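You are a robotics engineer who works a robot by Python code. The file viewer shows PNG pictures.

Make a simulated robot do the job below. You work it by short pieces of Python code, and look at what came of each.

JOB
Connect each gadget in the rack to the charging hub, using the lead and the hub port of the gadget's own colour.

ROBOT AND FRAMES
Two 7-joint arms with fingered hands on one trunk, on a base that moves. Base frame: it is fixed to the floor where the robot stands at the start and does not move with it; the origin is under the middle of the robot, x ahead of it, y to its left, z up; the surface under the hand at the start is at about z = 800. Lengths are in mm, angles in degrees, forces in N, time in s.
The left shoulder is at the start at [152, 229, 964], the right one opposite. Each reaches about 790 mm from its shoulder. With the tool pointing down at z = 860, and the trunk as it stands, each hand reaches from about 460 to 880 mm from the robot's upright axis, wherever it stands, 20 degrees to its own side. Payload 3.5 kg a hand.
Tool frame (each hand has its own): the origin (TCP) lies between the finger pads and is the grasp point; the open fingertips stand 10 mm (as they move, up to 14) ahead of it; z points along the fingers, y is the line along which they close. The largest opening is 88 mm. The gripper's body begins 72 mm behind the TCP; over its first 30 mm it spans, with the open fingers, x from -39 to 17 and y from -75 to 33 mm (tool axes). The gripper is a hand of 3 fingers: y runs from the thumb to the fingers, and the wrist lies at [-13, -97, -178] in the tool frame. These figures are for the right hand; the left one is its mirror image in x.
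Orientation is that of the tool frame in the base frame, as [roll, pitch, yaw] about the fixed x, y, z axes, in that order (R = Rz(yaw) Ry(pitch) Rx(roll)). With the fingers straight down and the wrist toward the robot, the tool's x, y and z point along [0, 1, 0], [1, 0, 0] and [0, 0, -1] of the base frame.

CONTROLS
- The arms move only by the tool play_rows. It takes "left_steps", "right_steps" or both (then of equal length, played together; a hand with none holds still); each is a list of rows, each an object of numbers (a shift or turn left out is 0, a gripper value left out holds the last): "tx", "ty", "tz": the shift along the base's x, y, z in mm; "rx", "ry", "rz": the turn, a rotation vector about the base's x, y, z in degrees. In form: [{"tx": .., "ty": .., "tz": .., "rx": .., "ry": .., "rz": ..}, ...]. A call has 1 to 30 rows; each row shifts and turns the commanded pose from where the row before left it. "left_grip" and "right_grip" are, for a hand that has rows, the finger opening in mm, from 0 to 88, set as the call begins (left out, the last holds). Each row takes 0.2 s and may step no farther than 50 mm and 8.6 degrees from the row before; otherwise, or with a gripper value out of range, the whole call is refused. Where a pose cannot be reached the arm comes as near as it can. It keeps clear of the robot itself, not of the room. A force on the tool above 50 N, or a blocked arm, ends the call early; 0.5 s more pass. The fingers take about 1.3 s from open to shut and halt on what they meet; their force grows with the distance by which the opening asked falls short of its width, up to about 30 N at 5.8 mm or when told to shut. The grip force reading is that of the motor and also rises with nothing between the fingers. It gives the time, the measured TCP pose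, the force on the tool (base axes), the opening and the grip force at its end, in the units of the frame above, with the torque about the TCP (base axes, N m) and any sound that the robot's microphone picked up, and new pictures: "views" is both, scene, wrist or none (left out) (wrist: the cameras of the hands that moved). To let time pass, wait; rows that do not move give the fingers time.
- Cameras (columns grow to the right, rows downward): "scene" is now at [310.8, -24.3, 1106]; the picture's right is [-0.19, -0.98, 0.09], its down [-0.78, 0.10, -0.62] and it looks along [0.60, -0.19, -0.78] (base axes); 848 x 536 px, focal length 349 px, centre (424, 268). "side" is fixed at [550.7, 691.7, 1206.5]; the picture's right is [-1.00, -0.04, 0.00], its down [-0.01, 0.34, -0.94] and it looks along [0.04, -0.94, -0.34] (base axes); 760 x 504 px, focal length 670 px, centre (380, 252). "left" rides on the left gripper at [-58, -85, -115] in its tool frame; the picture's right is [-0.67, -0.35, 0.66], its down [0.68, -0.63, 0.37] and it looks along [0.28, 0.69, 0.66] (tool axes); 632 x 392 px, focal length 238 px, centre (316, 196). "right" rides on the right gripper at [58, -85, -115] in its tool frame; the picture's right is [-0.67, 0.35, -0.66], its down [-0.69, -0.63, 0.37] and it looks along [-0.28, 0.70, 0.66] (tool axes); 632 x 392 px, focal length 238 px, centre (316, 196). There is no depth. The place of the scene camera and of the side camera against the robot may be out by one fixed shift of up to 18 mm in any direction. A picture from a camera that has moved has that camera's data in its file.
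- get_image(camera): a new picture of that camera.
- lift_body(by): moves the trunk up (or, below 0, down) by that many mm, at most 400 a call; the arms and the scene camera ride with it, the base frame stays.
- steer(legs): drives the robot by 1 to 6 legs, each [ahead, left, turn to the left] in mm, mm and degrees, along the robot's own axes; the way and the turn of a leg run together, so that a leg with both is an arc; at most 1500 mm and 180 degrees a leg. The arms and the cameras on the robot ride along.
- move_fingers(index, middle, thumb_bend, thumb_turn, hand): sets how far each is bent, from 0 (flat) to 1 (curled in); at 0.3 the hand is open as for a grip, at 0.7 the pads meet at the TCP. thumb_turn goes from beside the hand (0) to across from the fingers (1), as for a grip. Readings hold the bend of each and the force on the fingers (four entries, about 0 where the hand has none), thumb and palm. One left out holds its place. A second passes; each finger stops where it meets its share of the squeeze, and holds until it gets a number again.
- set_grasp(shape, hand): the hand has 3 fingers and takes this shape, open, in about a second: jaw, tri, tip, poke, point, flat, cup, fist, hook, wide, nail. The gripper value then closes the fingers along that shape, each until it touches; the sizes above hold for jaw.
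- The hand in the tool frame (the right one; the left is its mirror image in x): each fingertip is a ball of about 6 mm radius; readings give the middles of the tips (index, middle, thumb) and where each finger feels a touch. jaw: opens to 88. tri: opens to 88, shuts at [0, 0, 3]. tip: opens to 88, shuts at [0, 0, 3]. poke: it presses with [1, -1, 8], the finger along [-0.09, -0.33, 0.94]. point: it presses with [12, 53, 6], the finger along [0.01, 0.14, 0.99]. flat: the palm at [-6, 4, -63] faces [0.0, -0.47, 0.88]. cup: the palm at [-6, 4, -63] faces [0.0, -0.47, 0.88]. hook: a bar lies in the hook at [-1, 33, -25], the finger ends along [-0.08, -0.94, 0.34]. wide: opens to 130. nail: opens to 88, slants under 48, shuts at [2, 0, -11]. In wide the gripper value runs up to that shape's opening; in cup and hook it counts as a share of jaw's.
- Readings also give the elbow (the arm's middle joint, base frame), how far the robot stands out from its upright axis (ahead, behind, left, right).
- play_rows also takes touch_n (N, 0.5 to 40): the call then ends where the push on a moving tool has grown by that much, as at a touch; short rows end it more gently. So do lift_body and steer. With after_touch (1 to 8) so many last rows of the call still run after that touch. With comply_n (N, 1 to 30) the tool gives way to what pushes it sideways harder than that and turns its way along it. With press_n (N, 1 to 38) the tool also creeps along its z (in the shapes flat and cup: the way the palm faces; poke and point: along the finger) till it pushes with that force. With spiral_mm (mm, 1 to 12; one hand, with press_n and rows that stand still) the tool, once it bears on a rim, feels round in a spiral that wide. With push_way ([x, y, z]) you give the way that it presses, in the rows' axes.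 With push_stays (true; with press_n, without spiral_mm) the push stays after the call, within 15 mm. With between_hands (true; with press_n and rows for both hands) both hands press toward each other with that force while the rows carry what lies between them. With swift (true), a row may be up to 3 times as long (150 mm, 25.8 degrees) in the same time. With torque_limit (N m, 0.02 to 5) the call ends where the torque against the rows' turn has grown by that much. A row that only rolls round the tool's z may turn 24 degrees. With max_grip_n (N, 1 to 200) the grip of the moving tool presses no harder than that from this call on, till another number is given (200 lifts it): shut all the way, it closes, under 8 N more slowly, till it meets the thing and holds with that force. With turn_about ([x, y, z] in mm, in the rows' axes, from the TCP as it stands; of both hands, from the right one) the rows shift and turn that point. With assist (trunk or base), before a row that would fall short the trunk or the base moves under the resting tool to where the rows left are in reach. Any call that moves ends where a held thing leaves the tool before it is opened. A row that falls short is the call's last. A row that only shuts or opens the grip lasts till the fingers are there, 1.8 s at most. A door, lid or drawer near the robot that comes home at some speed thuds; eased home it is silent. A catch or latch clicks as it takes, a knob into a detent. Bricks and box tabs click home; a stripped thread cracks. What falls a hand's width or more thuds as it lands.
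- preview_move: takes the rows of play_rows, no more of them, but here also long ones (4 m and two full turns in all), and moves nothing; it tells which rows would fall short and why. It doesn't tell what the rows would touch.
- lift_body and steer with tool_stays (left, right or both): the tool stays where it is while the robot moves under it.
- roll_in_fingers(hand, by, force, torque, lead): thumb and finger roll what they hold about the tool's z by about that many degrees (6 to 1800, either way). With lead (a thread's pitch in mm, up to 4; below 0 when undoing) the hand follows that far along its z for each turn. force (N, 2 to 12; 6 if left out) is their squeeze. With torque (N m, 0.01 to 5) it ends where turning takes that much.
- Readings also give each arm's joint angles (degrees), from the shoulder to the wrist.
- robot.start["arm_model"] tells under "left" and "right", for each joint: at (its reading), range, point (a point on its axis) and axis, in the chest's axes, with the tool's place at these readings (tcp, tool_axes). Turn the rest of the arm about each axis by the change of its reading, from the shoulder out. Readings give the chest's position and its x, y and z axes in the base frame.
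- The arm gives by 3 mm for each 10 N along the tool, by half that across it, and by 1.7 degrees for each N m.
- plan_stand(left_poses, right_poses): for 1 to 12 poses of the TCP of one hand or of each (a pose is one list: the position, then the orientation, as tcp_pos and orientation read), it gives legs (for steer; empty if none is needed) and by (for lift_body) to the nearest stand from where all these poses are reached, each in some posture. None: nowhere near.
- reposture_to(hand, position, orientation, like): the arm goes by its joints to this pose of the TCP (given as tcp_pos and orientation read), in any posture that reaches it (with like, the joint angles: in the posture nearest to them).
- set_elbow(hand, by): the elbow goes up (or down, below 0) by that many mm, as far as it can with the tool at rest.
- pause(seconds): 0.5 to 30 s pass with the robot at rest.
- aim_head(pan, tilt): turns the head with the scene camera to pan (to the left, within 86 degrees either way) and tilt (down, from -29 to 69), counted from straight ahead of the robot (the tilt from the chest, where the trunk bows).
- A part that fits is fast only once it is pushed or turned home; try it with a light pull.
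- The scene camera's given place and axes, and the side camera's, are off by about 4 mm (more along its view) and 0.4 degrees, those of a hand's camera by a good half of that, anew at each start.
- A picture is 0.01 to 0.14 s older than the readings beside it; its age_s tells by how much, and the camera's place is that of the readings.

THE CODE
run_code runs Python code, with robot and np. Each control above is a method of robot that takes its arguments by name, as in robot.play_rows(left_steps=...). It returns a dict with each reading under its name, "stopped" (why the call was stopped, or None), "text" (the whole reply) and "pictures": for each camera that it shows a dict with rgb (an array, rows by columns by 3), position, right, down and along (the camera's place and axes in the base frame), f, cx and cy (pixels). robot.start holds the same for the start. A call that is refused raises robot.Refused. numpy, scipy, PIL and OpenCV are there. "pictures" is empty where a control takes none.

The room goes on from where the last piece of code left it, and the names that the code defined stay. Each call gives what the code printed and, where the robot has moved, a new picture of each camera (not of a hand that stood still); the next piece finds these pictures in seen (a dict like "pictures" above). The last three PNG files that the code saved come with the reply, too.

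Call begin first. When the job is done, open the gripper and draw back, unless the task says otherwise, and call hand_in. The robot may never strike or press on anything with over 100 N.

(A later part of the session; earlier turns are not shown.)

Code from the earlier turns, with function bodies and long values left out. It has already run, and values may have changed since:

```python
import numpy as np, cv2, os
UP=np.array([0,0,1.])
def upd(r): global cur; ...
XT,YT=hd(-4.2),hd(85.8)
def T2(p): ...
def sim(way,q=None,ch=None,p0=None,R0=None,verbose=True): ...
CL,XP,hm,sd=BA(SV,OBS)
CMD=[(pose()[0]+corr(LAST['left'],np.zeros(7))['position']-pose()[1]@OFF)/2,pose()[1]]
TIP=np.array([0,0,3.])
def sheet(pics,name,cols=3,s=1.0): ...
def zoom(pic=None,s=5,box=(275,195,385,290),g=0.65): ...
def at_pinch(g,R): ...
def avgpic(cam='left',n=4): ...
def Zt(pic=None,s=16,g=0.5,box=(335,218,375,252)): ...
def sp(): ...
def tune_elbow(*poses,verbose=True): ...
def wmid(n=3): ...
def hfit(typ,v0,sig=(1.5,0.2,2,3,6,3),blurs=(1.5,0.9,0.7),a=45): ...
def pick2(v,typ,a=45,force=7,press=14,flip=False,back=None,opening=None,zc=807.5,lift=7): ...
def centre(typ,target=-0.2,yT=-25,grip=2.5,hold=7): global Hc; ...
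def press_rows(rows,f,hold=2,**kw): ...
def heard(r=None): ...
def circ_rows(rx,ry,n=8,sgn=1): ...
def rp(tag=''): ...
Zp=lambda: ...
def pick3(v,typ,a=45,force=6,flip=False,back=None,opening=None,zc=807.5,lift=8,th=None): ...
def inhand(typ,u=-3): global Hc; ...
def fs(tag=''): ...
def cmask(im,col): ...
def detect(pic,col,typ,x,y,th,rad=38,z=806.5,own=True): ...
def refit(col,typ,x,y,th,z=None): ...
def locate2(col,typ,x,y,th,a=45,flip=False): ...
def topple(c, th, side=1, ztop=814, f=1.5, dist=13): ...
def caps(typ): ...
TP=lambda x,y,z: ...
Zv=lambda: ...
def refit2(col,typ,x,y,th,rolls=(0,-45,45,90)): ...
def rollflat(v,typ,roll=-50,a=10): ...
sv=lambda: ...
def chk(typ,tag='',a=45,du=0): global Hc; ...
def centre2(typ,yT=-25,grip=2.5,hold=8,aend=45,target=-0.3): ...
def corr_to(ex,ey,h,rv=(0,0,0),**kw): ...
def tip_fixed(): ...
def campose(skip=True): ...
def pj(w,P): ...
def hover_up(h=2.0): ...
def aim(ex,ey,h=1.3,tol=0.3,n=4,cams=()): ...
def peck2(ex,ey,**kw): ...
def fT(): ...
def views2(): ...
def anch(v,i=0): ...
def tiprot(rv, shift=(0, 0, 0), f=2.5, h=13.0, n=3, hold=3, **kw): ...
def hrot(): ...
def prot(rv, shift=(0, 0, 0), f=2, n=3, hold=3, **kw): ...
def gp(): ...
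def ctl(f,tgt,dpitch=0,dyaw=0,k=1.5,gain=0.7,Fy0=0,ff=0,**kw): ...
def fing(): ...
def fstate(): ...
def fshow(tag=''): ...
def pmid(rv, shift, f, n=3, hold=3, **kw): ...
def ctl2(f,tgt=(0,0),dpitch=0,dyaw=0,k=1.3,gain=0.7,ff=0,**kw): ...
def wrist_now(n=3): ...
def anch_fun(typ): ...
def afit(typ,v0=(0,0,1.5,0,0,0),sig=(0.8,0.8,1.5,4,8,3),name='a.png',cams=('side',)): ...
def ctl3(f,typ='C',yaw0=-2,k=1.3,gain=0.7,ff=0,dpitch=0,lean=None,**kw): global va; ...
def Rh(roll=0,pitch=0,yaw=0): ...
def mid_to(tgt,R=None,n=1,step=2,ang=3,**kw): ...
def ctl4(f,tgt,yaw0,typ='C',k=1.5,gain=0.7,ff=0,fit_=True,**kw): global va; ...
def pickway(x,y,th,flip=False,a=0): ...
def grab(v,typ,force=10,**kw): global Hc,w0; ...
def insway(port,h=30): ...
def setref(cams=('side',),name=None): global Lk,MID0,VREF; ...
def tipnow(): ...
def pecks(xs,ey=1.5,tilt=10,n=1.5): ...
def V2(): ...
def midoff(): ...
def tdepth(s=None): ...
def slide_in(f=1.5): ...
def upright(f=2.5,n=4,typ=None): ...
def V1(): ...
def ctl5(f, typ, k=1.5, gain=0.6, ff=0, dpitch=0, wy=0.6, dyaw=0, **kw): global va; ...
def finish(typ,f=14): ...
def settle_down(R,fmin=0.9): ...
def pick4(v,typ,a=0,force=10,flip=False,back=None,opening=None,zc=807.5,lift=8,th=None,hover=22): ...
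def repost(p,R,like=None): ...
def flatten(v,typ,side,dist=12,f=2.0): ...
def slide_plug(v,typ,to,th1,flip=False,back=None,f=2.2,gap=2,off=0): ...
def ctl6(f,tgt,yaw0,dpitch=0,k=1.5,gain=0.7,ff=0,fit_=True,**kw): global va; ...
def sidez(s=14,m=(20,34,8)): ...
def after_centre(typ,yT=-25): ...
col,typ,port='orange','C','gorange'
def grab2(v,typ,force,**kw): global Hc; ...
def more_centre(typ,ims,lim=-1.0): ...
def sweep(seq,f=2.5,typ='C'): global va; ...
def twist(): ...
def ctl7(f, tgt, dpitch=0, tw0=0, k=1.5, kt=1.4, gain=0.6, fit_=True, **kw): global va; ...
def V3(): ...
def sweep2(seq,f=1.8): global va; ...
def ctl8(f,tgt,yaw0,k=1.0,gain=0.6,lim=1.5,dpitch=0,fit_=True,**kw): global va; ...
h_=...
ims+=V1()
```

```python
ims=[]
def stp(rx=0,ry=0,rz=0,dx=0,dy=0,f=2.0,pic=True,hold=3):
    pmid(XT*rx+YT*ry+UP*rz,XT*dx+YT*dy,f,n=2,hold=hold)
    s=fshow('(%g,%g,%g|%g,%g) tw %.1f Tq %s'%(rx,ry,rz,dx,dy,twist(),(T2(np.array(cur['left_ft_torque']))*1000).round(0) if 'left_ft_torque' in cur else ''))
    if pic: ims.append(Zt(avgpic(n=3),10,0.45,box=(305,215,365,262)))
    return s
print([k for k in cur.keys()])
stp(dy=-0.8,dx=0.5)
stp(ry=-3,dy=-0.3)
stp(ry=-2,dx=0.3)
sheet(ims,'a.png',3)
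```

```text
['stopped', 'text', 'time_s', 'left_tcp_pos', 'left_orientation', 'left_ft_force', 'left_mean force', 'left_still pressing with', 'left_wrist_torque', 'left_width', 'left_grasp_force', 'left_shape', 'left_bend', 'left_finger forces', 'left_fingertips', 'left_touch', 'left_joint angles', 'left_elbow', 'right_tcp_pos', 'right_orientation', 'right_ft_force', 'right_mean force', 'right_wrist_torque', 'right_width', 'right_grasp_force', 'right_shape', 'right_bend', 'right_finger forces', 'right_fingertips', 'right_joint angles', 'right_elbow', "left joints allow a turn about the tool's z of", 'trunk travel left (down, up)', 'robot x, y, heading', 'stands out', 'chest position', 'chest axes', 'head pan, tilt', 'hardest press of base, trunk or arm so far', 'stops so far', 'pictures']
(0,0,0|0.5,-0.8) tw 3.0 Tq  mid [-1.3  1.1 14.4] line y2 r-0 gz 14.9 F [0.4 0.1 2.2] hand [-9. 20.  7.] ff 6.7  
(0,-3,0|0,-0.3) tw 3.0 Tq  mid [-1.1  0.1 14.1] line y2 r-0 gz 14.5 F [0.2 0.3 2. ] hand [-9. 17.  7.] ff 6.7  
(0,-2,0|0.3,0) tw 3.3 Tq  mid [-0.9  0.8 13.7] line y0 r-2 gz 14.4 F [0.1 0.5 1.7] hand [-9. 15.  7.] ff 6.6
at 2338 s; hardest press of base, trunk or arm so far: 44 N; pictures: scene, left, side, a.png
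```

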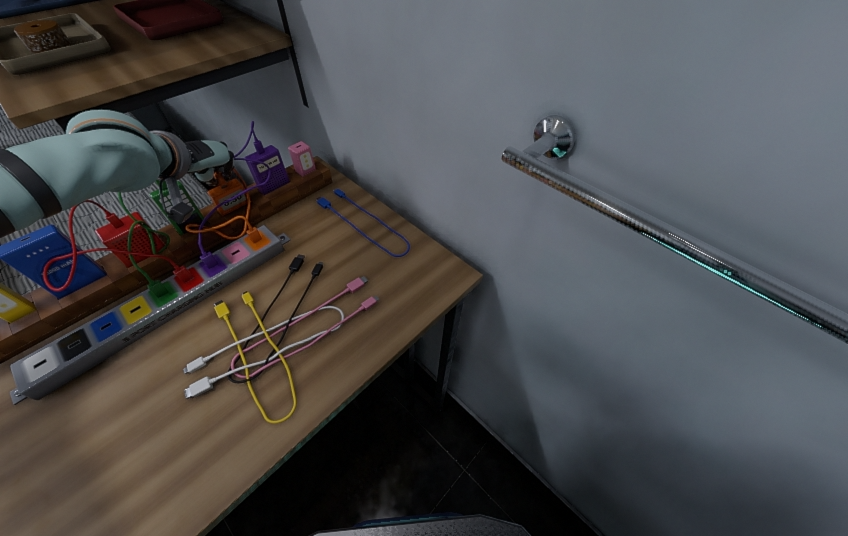

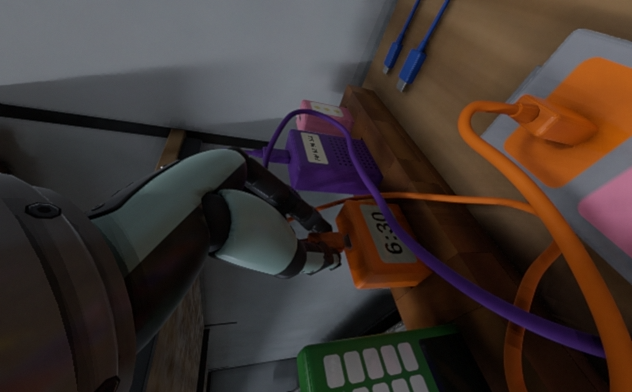

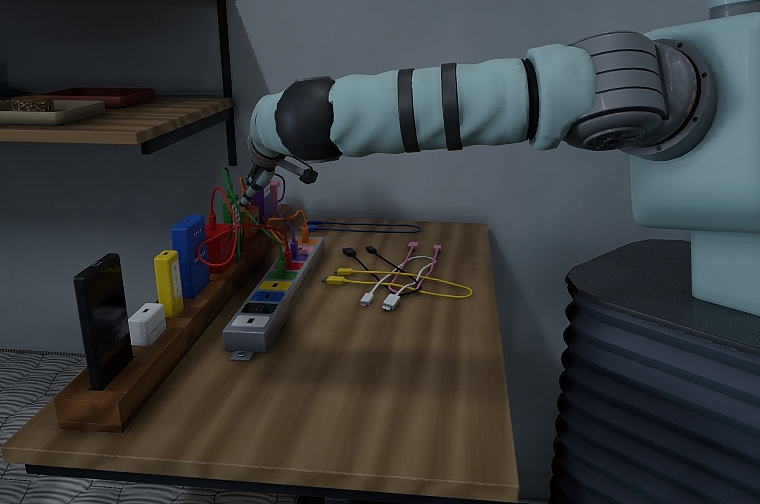

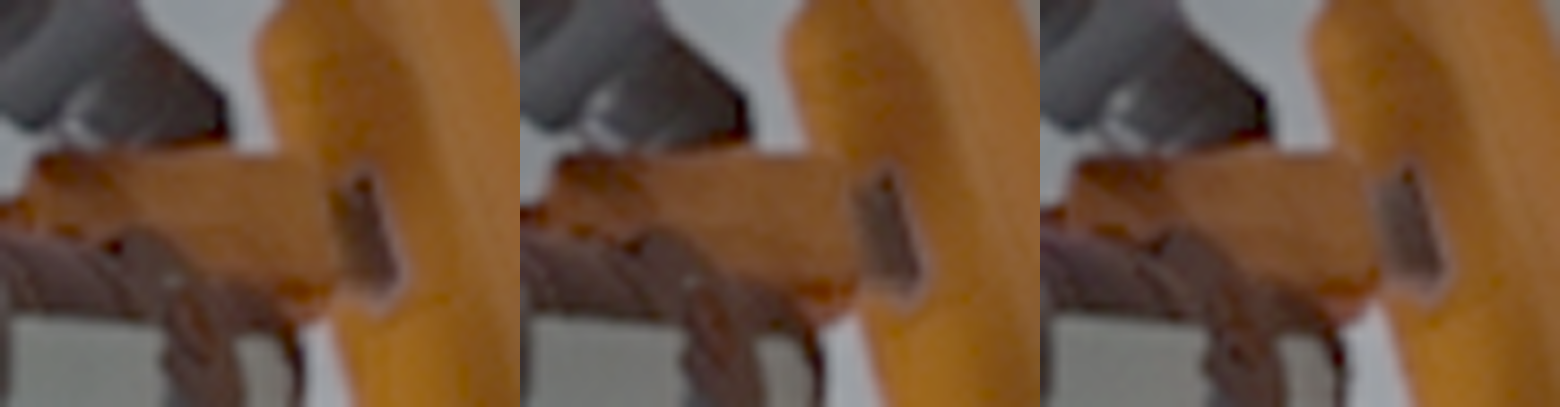

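```python
ims=[]
stp(f=2.5,hold=4)
stp(rz=-3,f=2.5)
stp(rz=-2,dx=0.4,f=2.5)
stp(rz=5,dx=0.2,f=2.5)
stp(rz=2,dy=0.3,f=2.5)
stp(rz=-3,ry=-2,f=2.5)
sheet(ims,'a.png',3)
sheet(sidez(),'b.png',2)
```

```text
(0,0,0|0,0) tw 4.4 Tq  mid [-0.9  0.7 14.2] line y-1 r2 gz 14.1 F [0.4 0.6 2.3] hand [-9. 15.  7.] ff 6.7  
(0,0,-3|0,0) tw 4.4 Tq  mid [-0.   0.3 14.5] line y-4 r2 gz 14.4 F [ 0.5 -0.1  2.6] hand [-9. 15.  4.] ff 6.7  
(0,0,-2|0.4,0) tw 3.1 Tq  mid [-0.2  0.3 13.8] line y-4 r-1 gz 14.2 F [0.3 0.  2.2] hand [-9. 15.  2.] ff 6.6  
(0,0,5|0.2,0) tw 3.5 Tq  mid [-0.2  0.4 13.8] line y2 r1 gz 13.9 F [ 0.9 -0.   3. ] hand [-9. 15.  7.] ff 6.7  
(0,0,2|0,0.3) tw 3.5 Tq  mid [-0.2  0.8 14.6] line y3 r1 gz 14.7 F [ 0.3 -0.   1.7] hand [-9. 15.  9.] ff 6.9  
(0,-2,-3|0,0) tw 3.5 Tq  mid [-1.2  1.1 14.4] line y1 r1 gz 14.4 F [0.4 0.  2.8] hand [-9. 13.  5.] ff 6.8
at 2346 s; hardest press of base, trunk or arm so far: 44 N; pictures: scene, side, a.png, b.png
```

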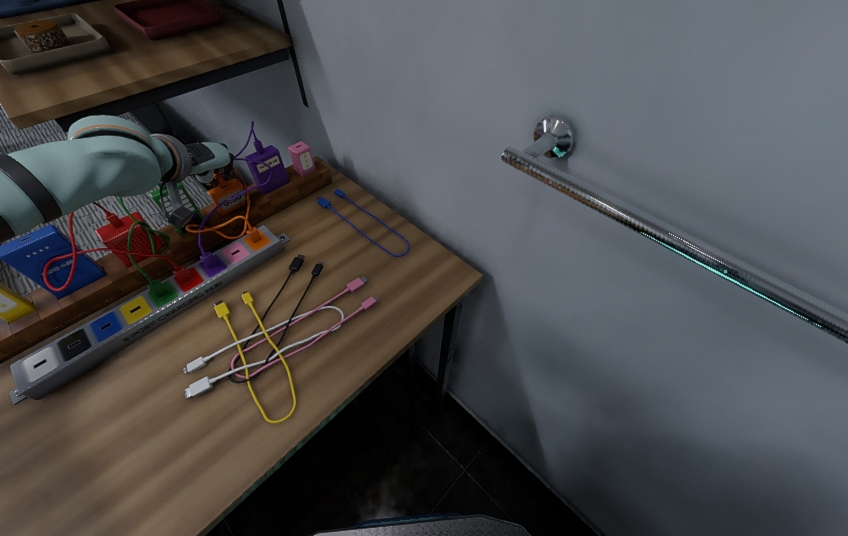

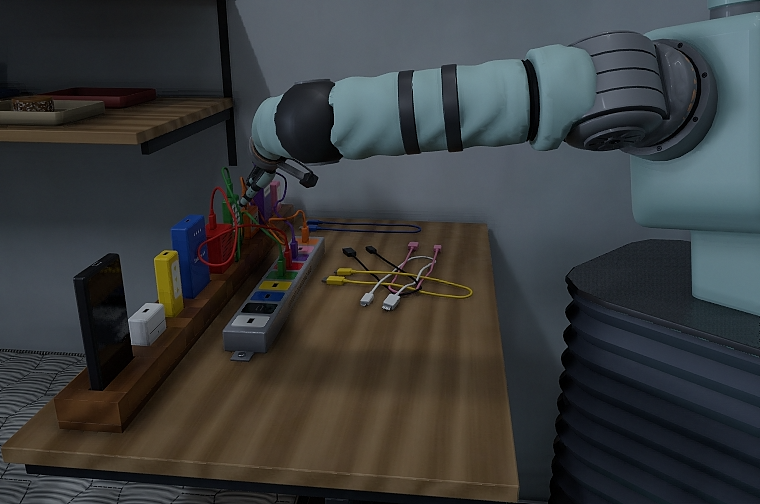

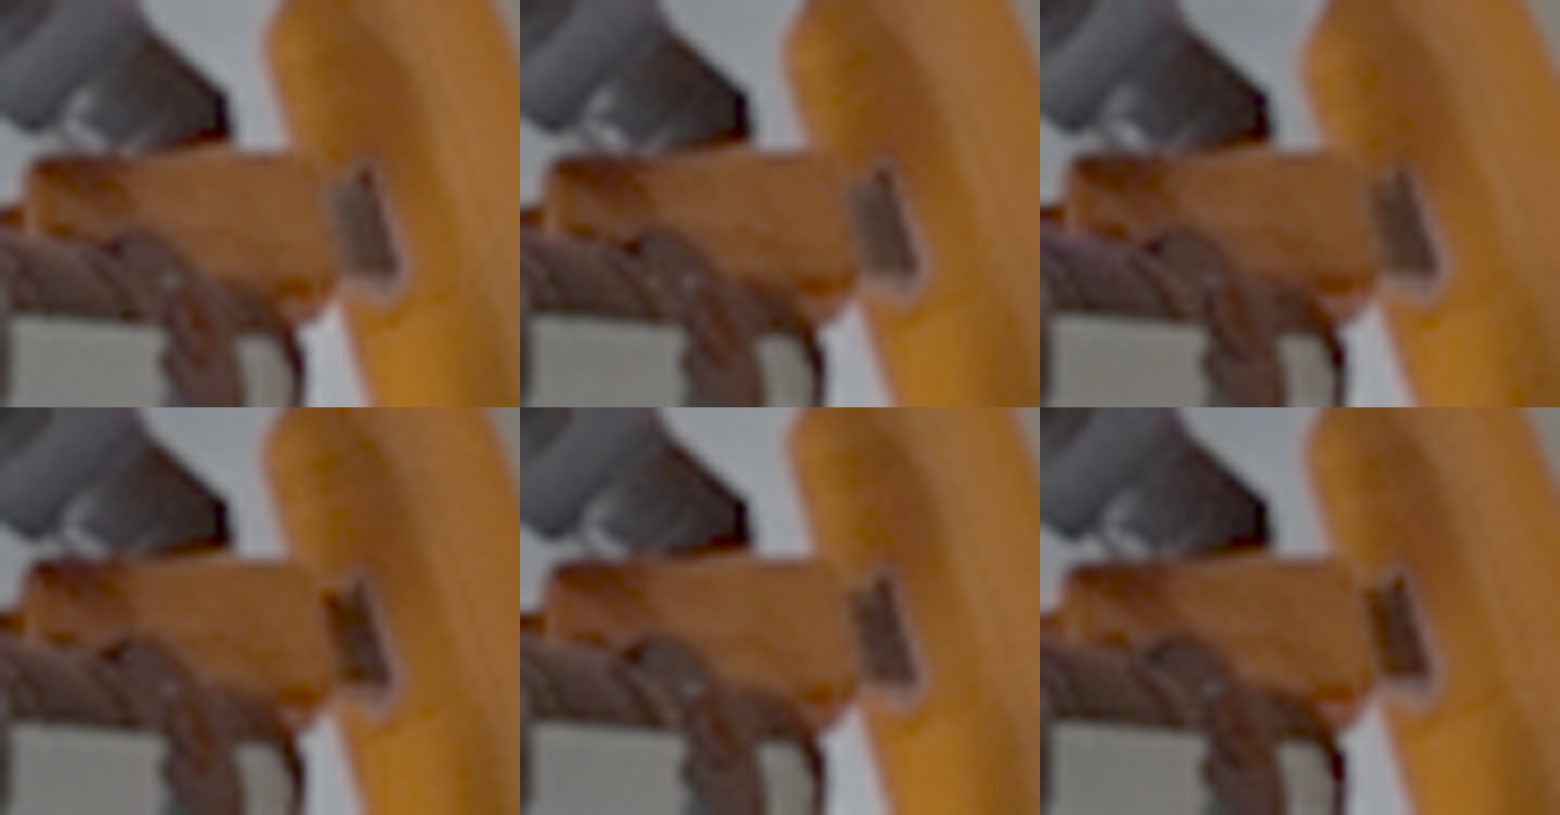

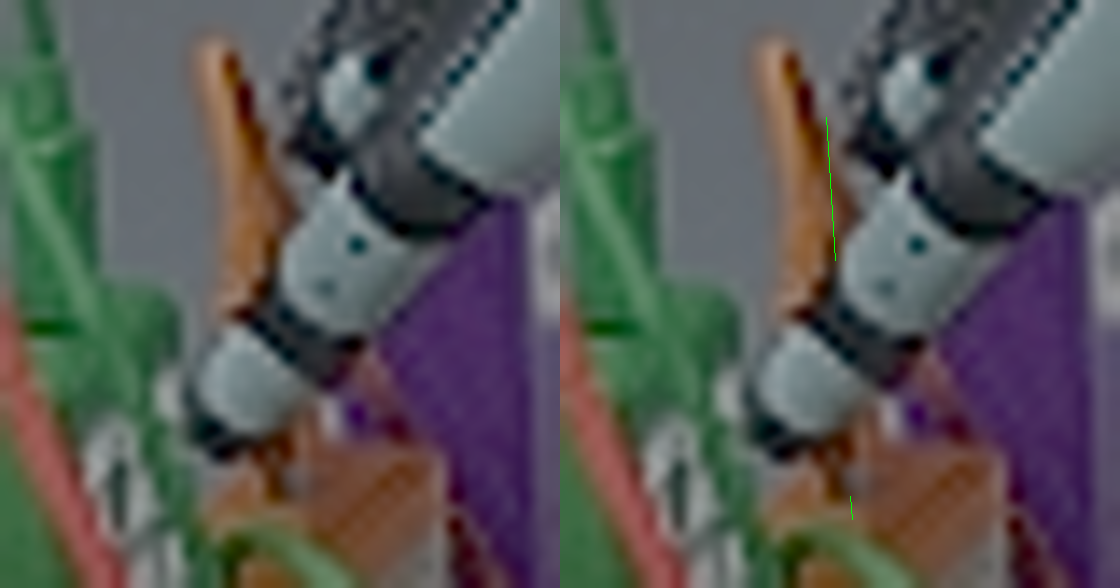

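```python
w=avgpic(n=8)
sheet([Zt(w,24,0.5,box=(328,226,362,260)),Zt(w,10,0.5,box=(285,200,367,282))],'b.png',2)
va=afit('C',v0=(0,0,1.5,0,0,0),sig=(0.8,0.8,1.5,5,8,4))
print(XP[port], CMD[0])
```

```text
afit port [-1.7  1.5] depth 2.3 tilt [2.1 5.7 3.9] sd [0.3 0.3 0.2 1.1 1.4 1.5]
[ 819.58 -423.93  880.6 ] [ 815.95 -422.58  901.15]
at 2346 s; hardest press of base, trunk or arm so far: 44 N; pictures: b.png, a.png
```

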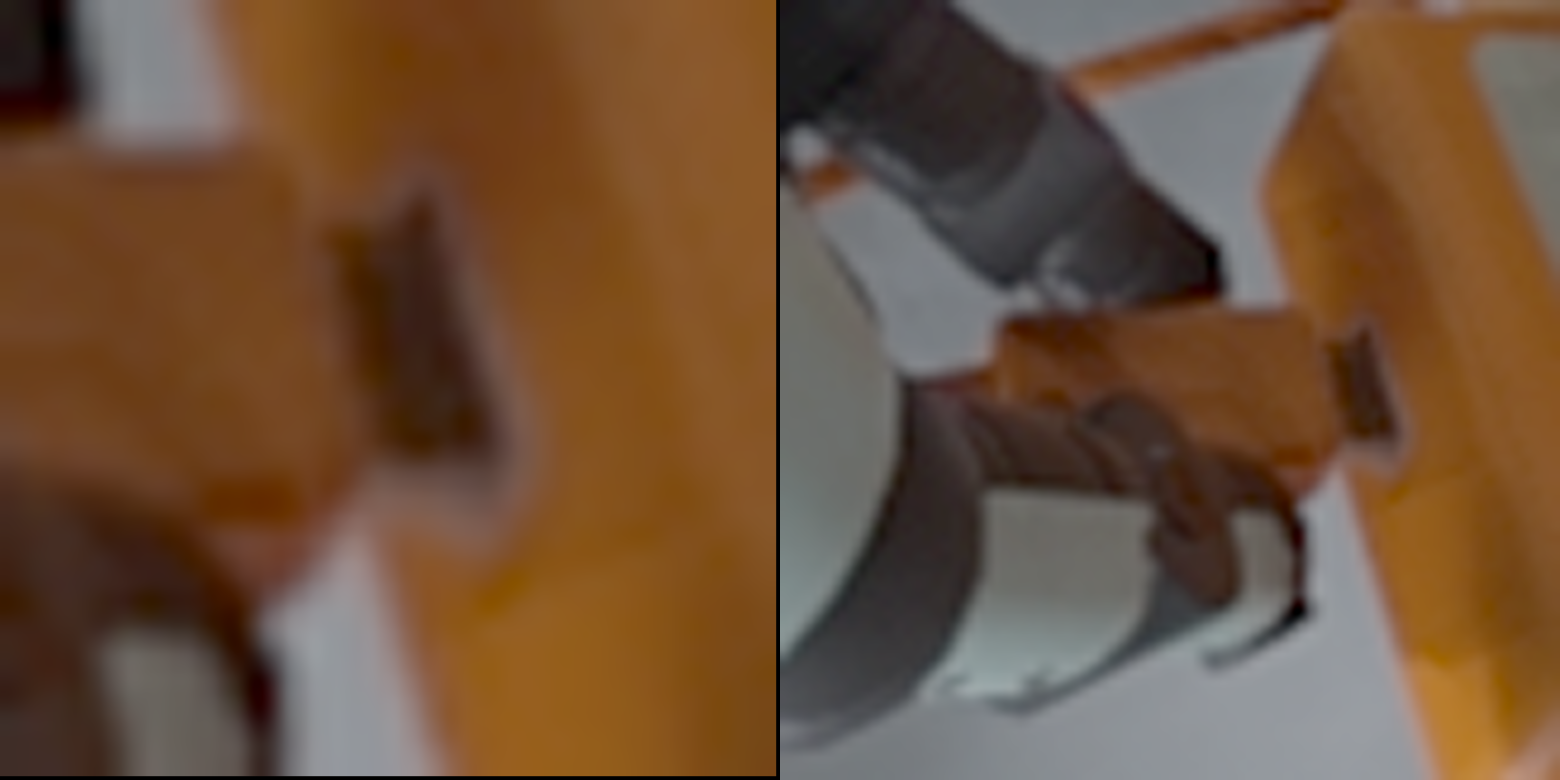

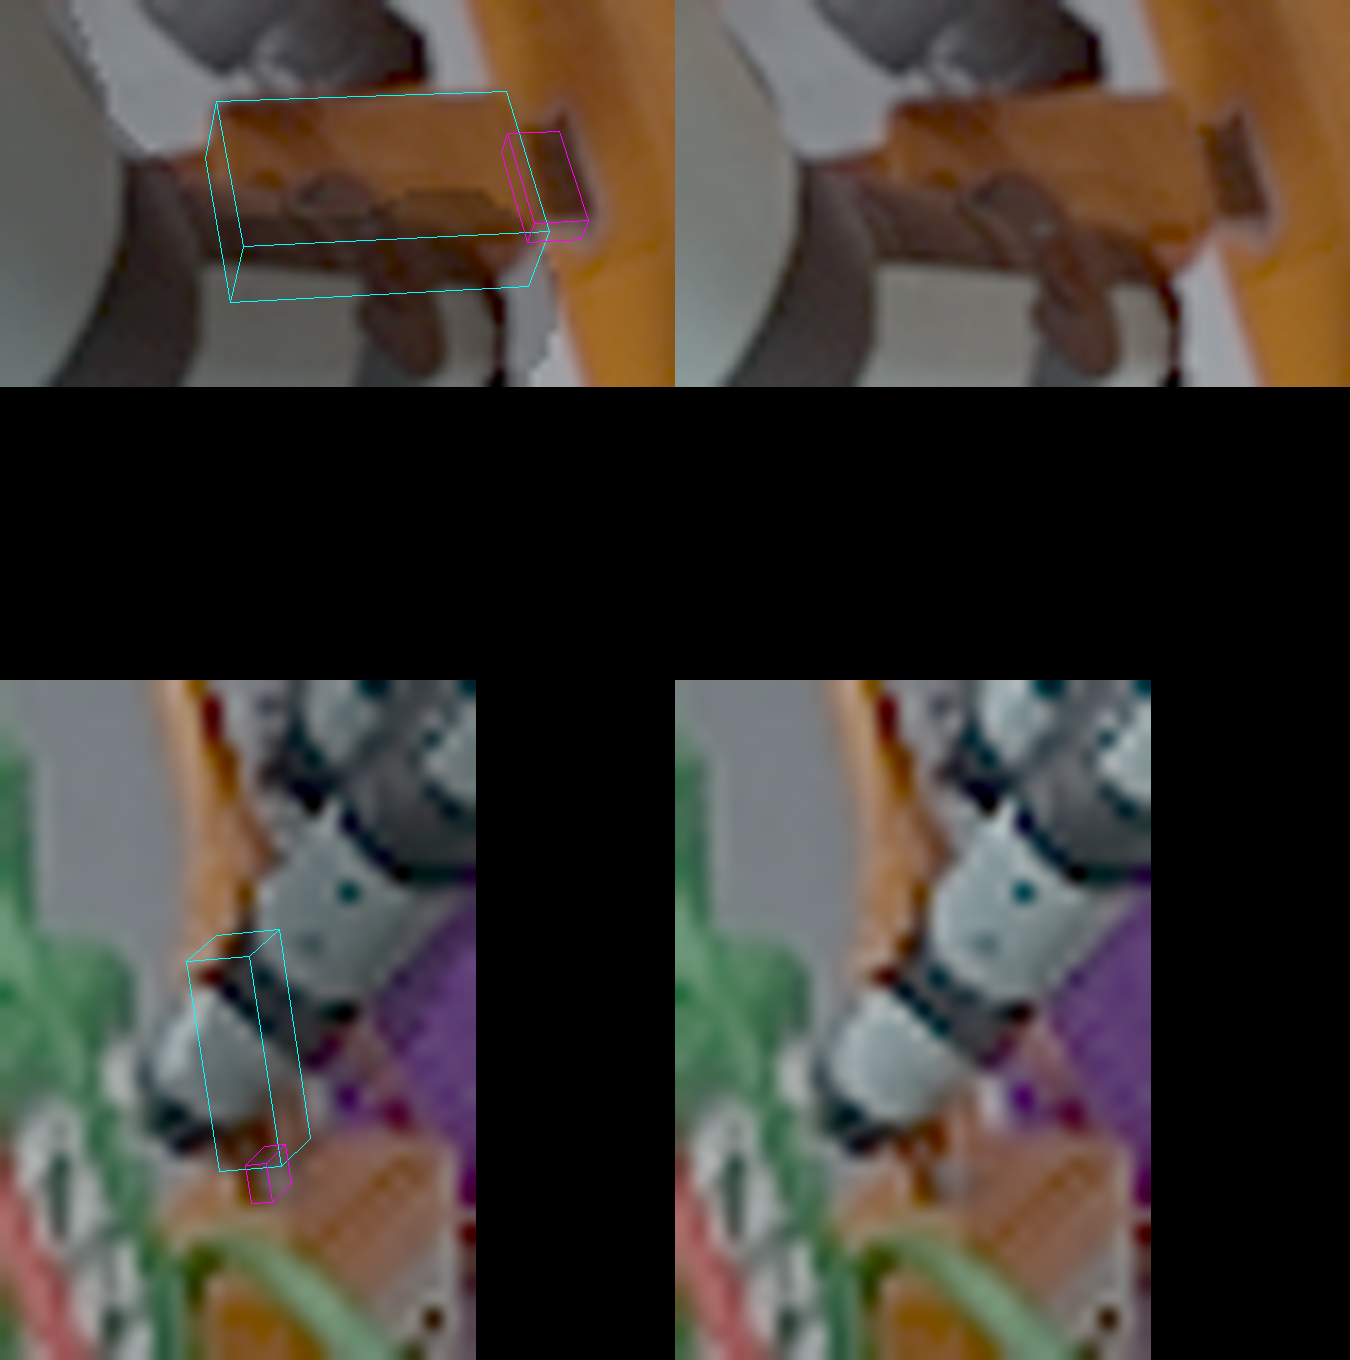

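```python
g=CMD[0]+CMD[1]@TIP
sim([at_pinch(g,Rh(-7,25,5)),at_pinch(g-[0,0,5],Rh(-5,36,3))])
ims=[]
for i in range(3):
    s=fstate();F=fT()
    stp(ry=5,rx=float(np.clip(F[1],-1.5,1.5)),dx=float(np.clip(0.5*(-0.7-s['mid'][0]),-.6,.6)),dy=float(np.clip(0.4*(0.6-s['mid'][1]),-.5,.5)),f=2.0)
sheet(ims+sidez(10),'a.png',3)
```

```text
[ 816.53 -422.65  901.44] q [ 79.  60. -70.  68.  96. -41. -11.] err 0.1 elb [ 639.  -56. 1103.] (15.5, 'purple', 'h12')
   [ 817.08 -422.7   896.59] q [ 79.  54. -65.  53. 118. -55. -26.] err 0.1 elb [ 633.  -83. 1093.] (14.2, 'green', 'h7')
(0.0207869,5,0|0.256522,-0.194968) tw 3.0 Tq  mid [-0.3  1.2 13.6] line y0 r-3 gz 14.5 F [0.3 0.3 2.4] hand [-9. 18.  6.] ff 6.7  
(0.323363,5,0|-0.180891,-0.222263) tw 3.0 Tq  mid [ 0.1  1.6 13.8] line y0 r-3 gz 14.9 F [0.6 0.2 2.4] hand [-8. 23.  6.] ff 6.9  
(0.242673,5,0|-0.397827,-0.404029) tw 3.4 Tq  mid [-0.6 -0.5 14.7] line y0 r2 gz 14.9 F [1.8 0.5 2.4] hand [-8. 28.  7.] ff 6.6
at 2350 s; hardest press of base, trunk or arm so far: 44 N; pictures: scene, left, side, a.png
```

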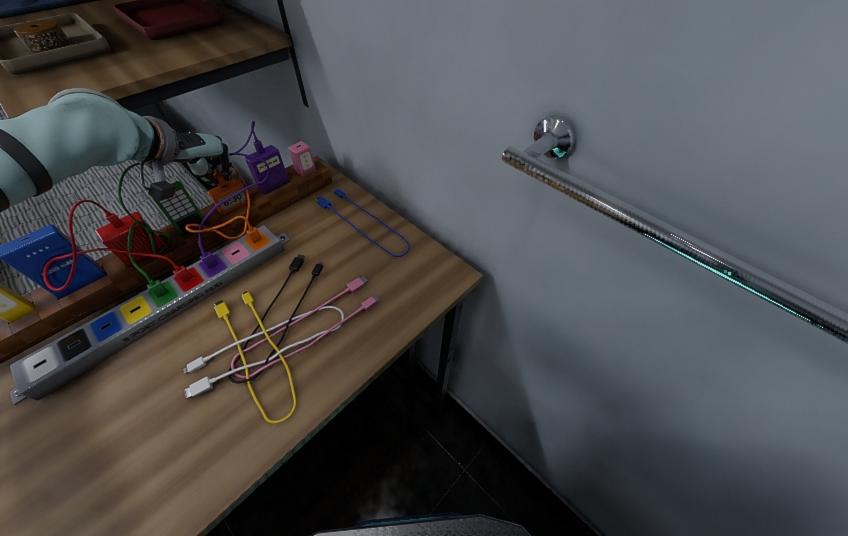

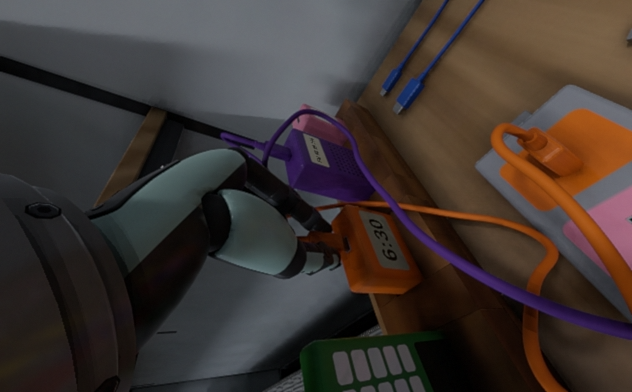

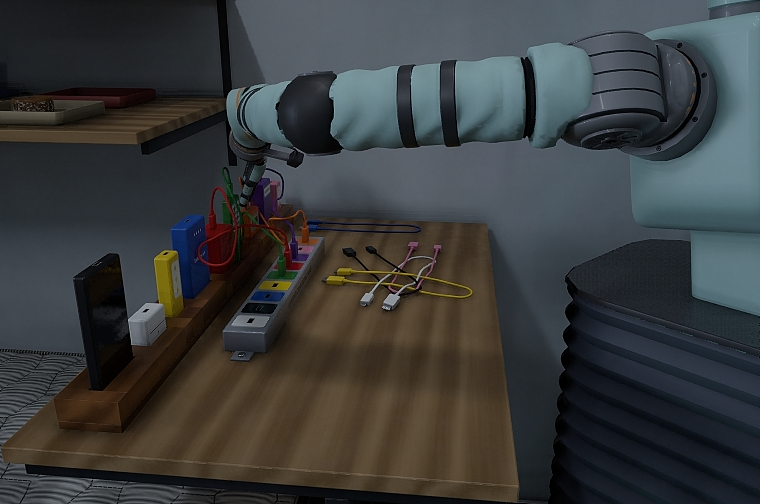

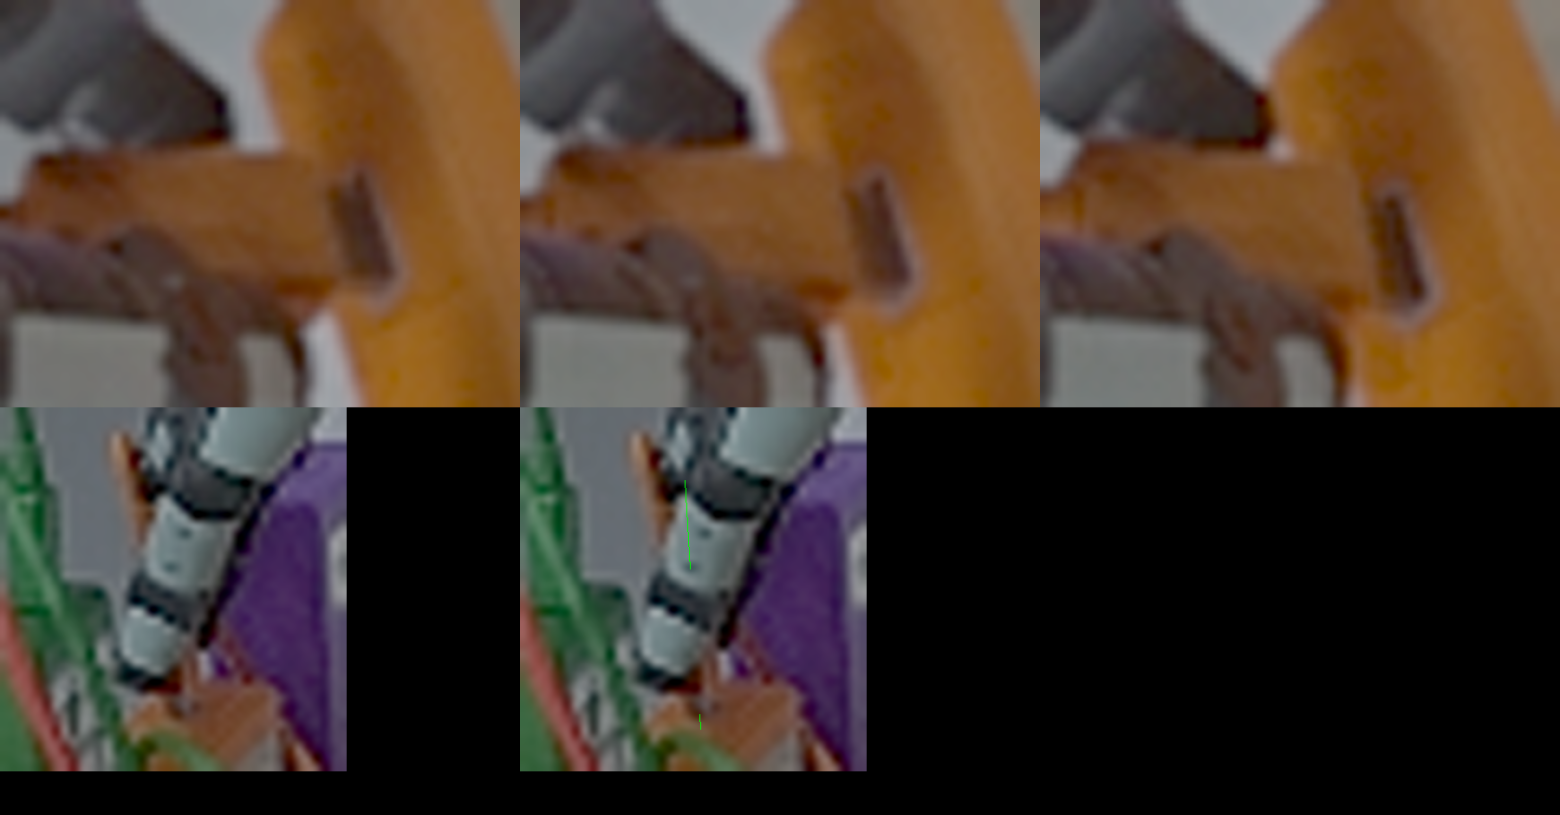

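```python
ims=[]
stp(f=2.0,hold=5)
stp(dx=0.7,f=2.0,hold=4)
stp(f=2.0,hold=5)
va=afit('C',v0=(0,0,1.5,0,0,0),sig=(0.8,0.8,1.5,5,8,4),name='b.png')
sheet(ims+sidez(10),'a.png',3)
```

```text
(0,0,0|0,0) tw 3.4 Tq  mid [-0.5 -0.5 14.4] line y0 r2 gz 14.7 F [0.8 0.6 1.8] hand [-8. 28.  7.] ff 6.6  
(0,0,0|0.7,0) tw 3.7 Tq  mid [ 0.3  0.2 13.8] line y-1 r-2 gz 14.7 F [0.4 0.  1.7] hand [-8. 28.  7.] ff 6.7  
(0,0,0|0,0) tw 3.7 Tq  mid [ 0.3  0.1 13.7] line y-1 r-2 gz 14.7 F [0.9 0.3 2. ] hand [-8. 28.  7.] ff 6.6  
afit port [-2.2  0.8] depth 1.4 tilt [-2.8  2.7 -3.1] sd [0.2 0.2 0.3 0.9 1.2 1.9]
at 2354 s; hardest press of base, trunk or arm so far: 44 N; pictures: scene, side, b.png, a.png
```

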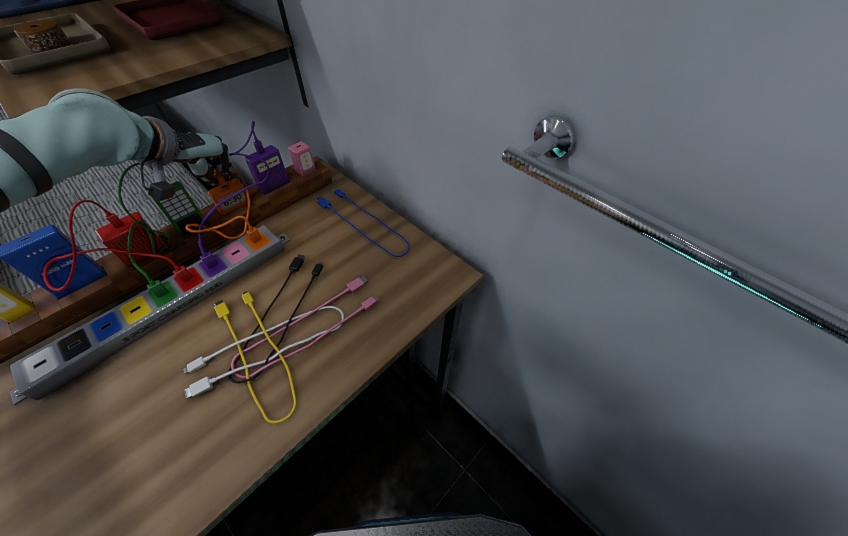

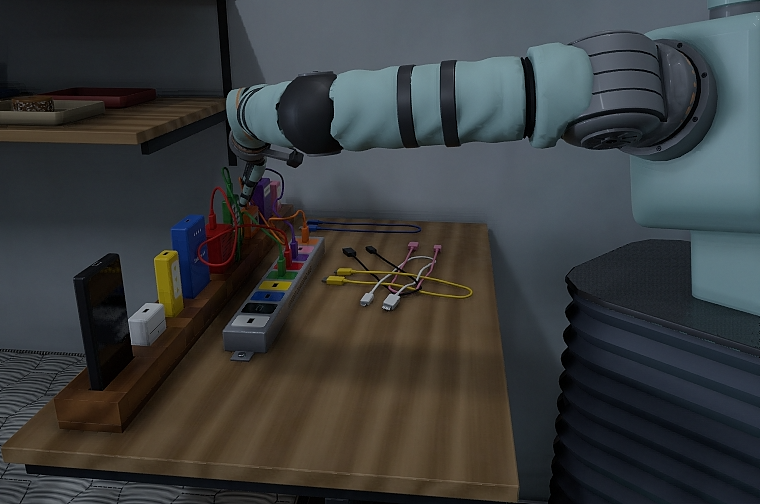

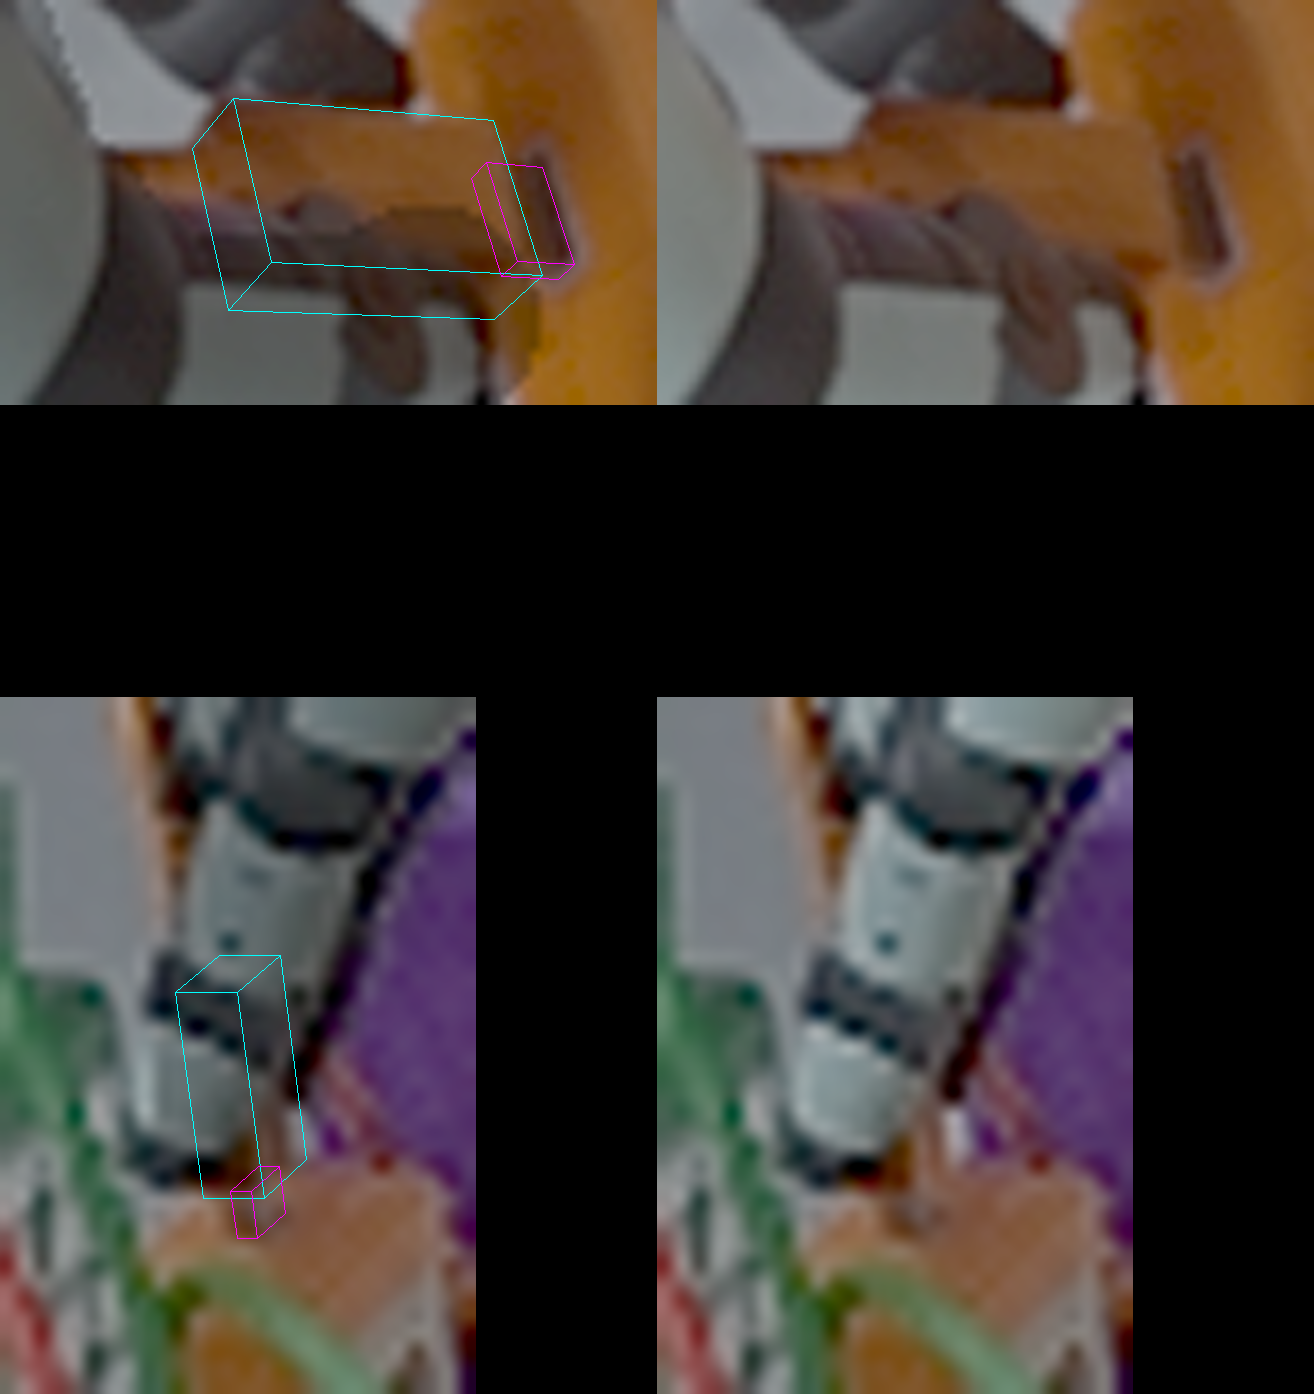

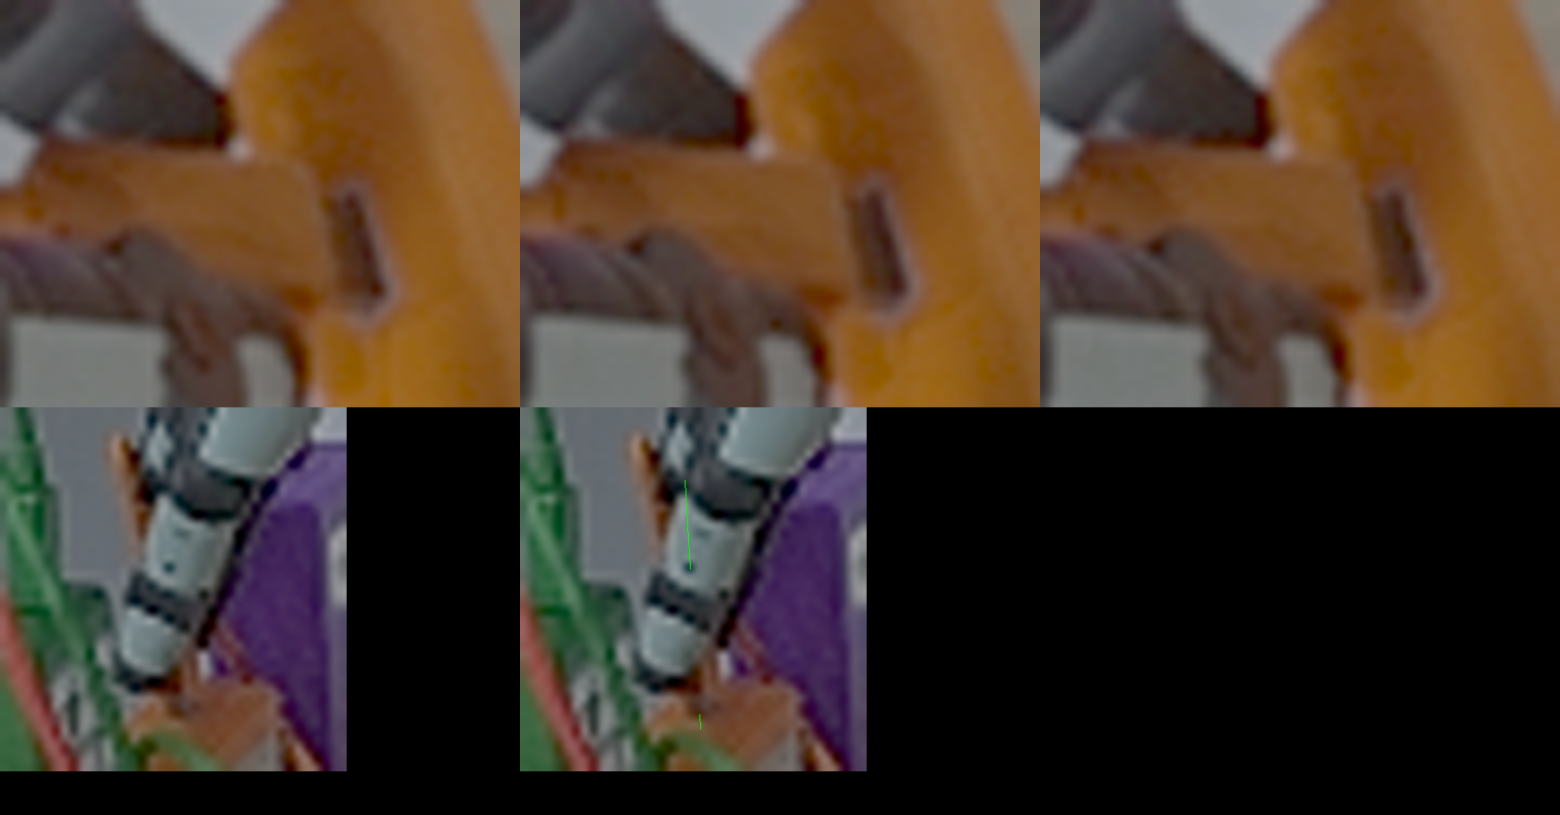

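```python
ims=[]
def stp(rx=0,ry=0,rz=0,dx=0,dy=0,f=2.0,pic=True,hold=3,**kw):
    pmid(XT*rx+YT*ry+UP*rz,XT*dx+YT*dy,f,n=2,hold=hold,**kw)
    s=fshow('(%.1f,%.1f,%.1f|%.1f,%.1f) f%.1f tw %.1f'%(rx,ry,rz,dx,dy,f,twist()))
    if pic: ims.append(Zt(avgpic(n=3),10,0.45,box=(305,215,365,262)))
    return s
stp(dx=-1.0,f=2.0)
stp(ry=-3,f=2.0,max_grip_n=4.5)
stp(ry=-2,f=4.0,hold=4)
stp(rx=float(np.clip(fT()[1],-1.5,1.5)),f=4.0,hold=4)
sheet(ims,'a.png',3)
```

```text
(0.0,0.0,0.0|-1.0,0.0) f2.0 tw 3.7 mid [-0.2 -0.2 13.6] line y-1 r-2 gz 14.6 F [1.3 0.5 2.1] hand [-8. 28.  7.] ff 6.5  
(0.0,-3.0,0.0|0.0,0.0) f2.0 tw 2.6 mid [-0.5  1.9 13.2] line y2 r-1 gz 14.7 F [0.8 0.4 1.7] hand [-8. 25.  7.] ff 8.3  
(0.0,-2.0,0.0|0.0,0.0) f4.0 tw 2.6 mid [ 0.   1.3 12.7] line y2 r-1 gz 14.2 F [0.4 0.6 3.2] hand [-8. 23.  6.] ff 8.2  
(0.6,0.0,0.0|0.0,0.0) f4.0 tw 3.9 mid [ 0.5  1.  13. ] line y-1 r2 gz 14.0 F [0.8 0.6 4.2] hand [-8. 23.  6.] ff 8.2
at 2359 s; hardest press of base, trunk or arm so far: 44 N; pictures: scene, left, side, a.png
```

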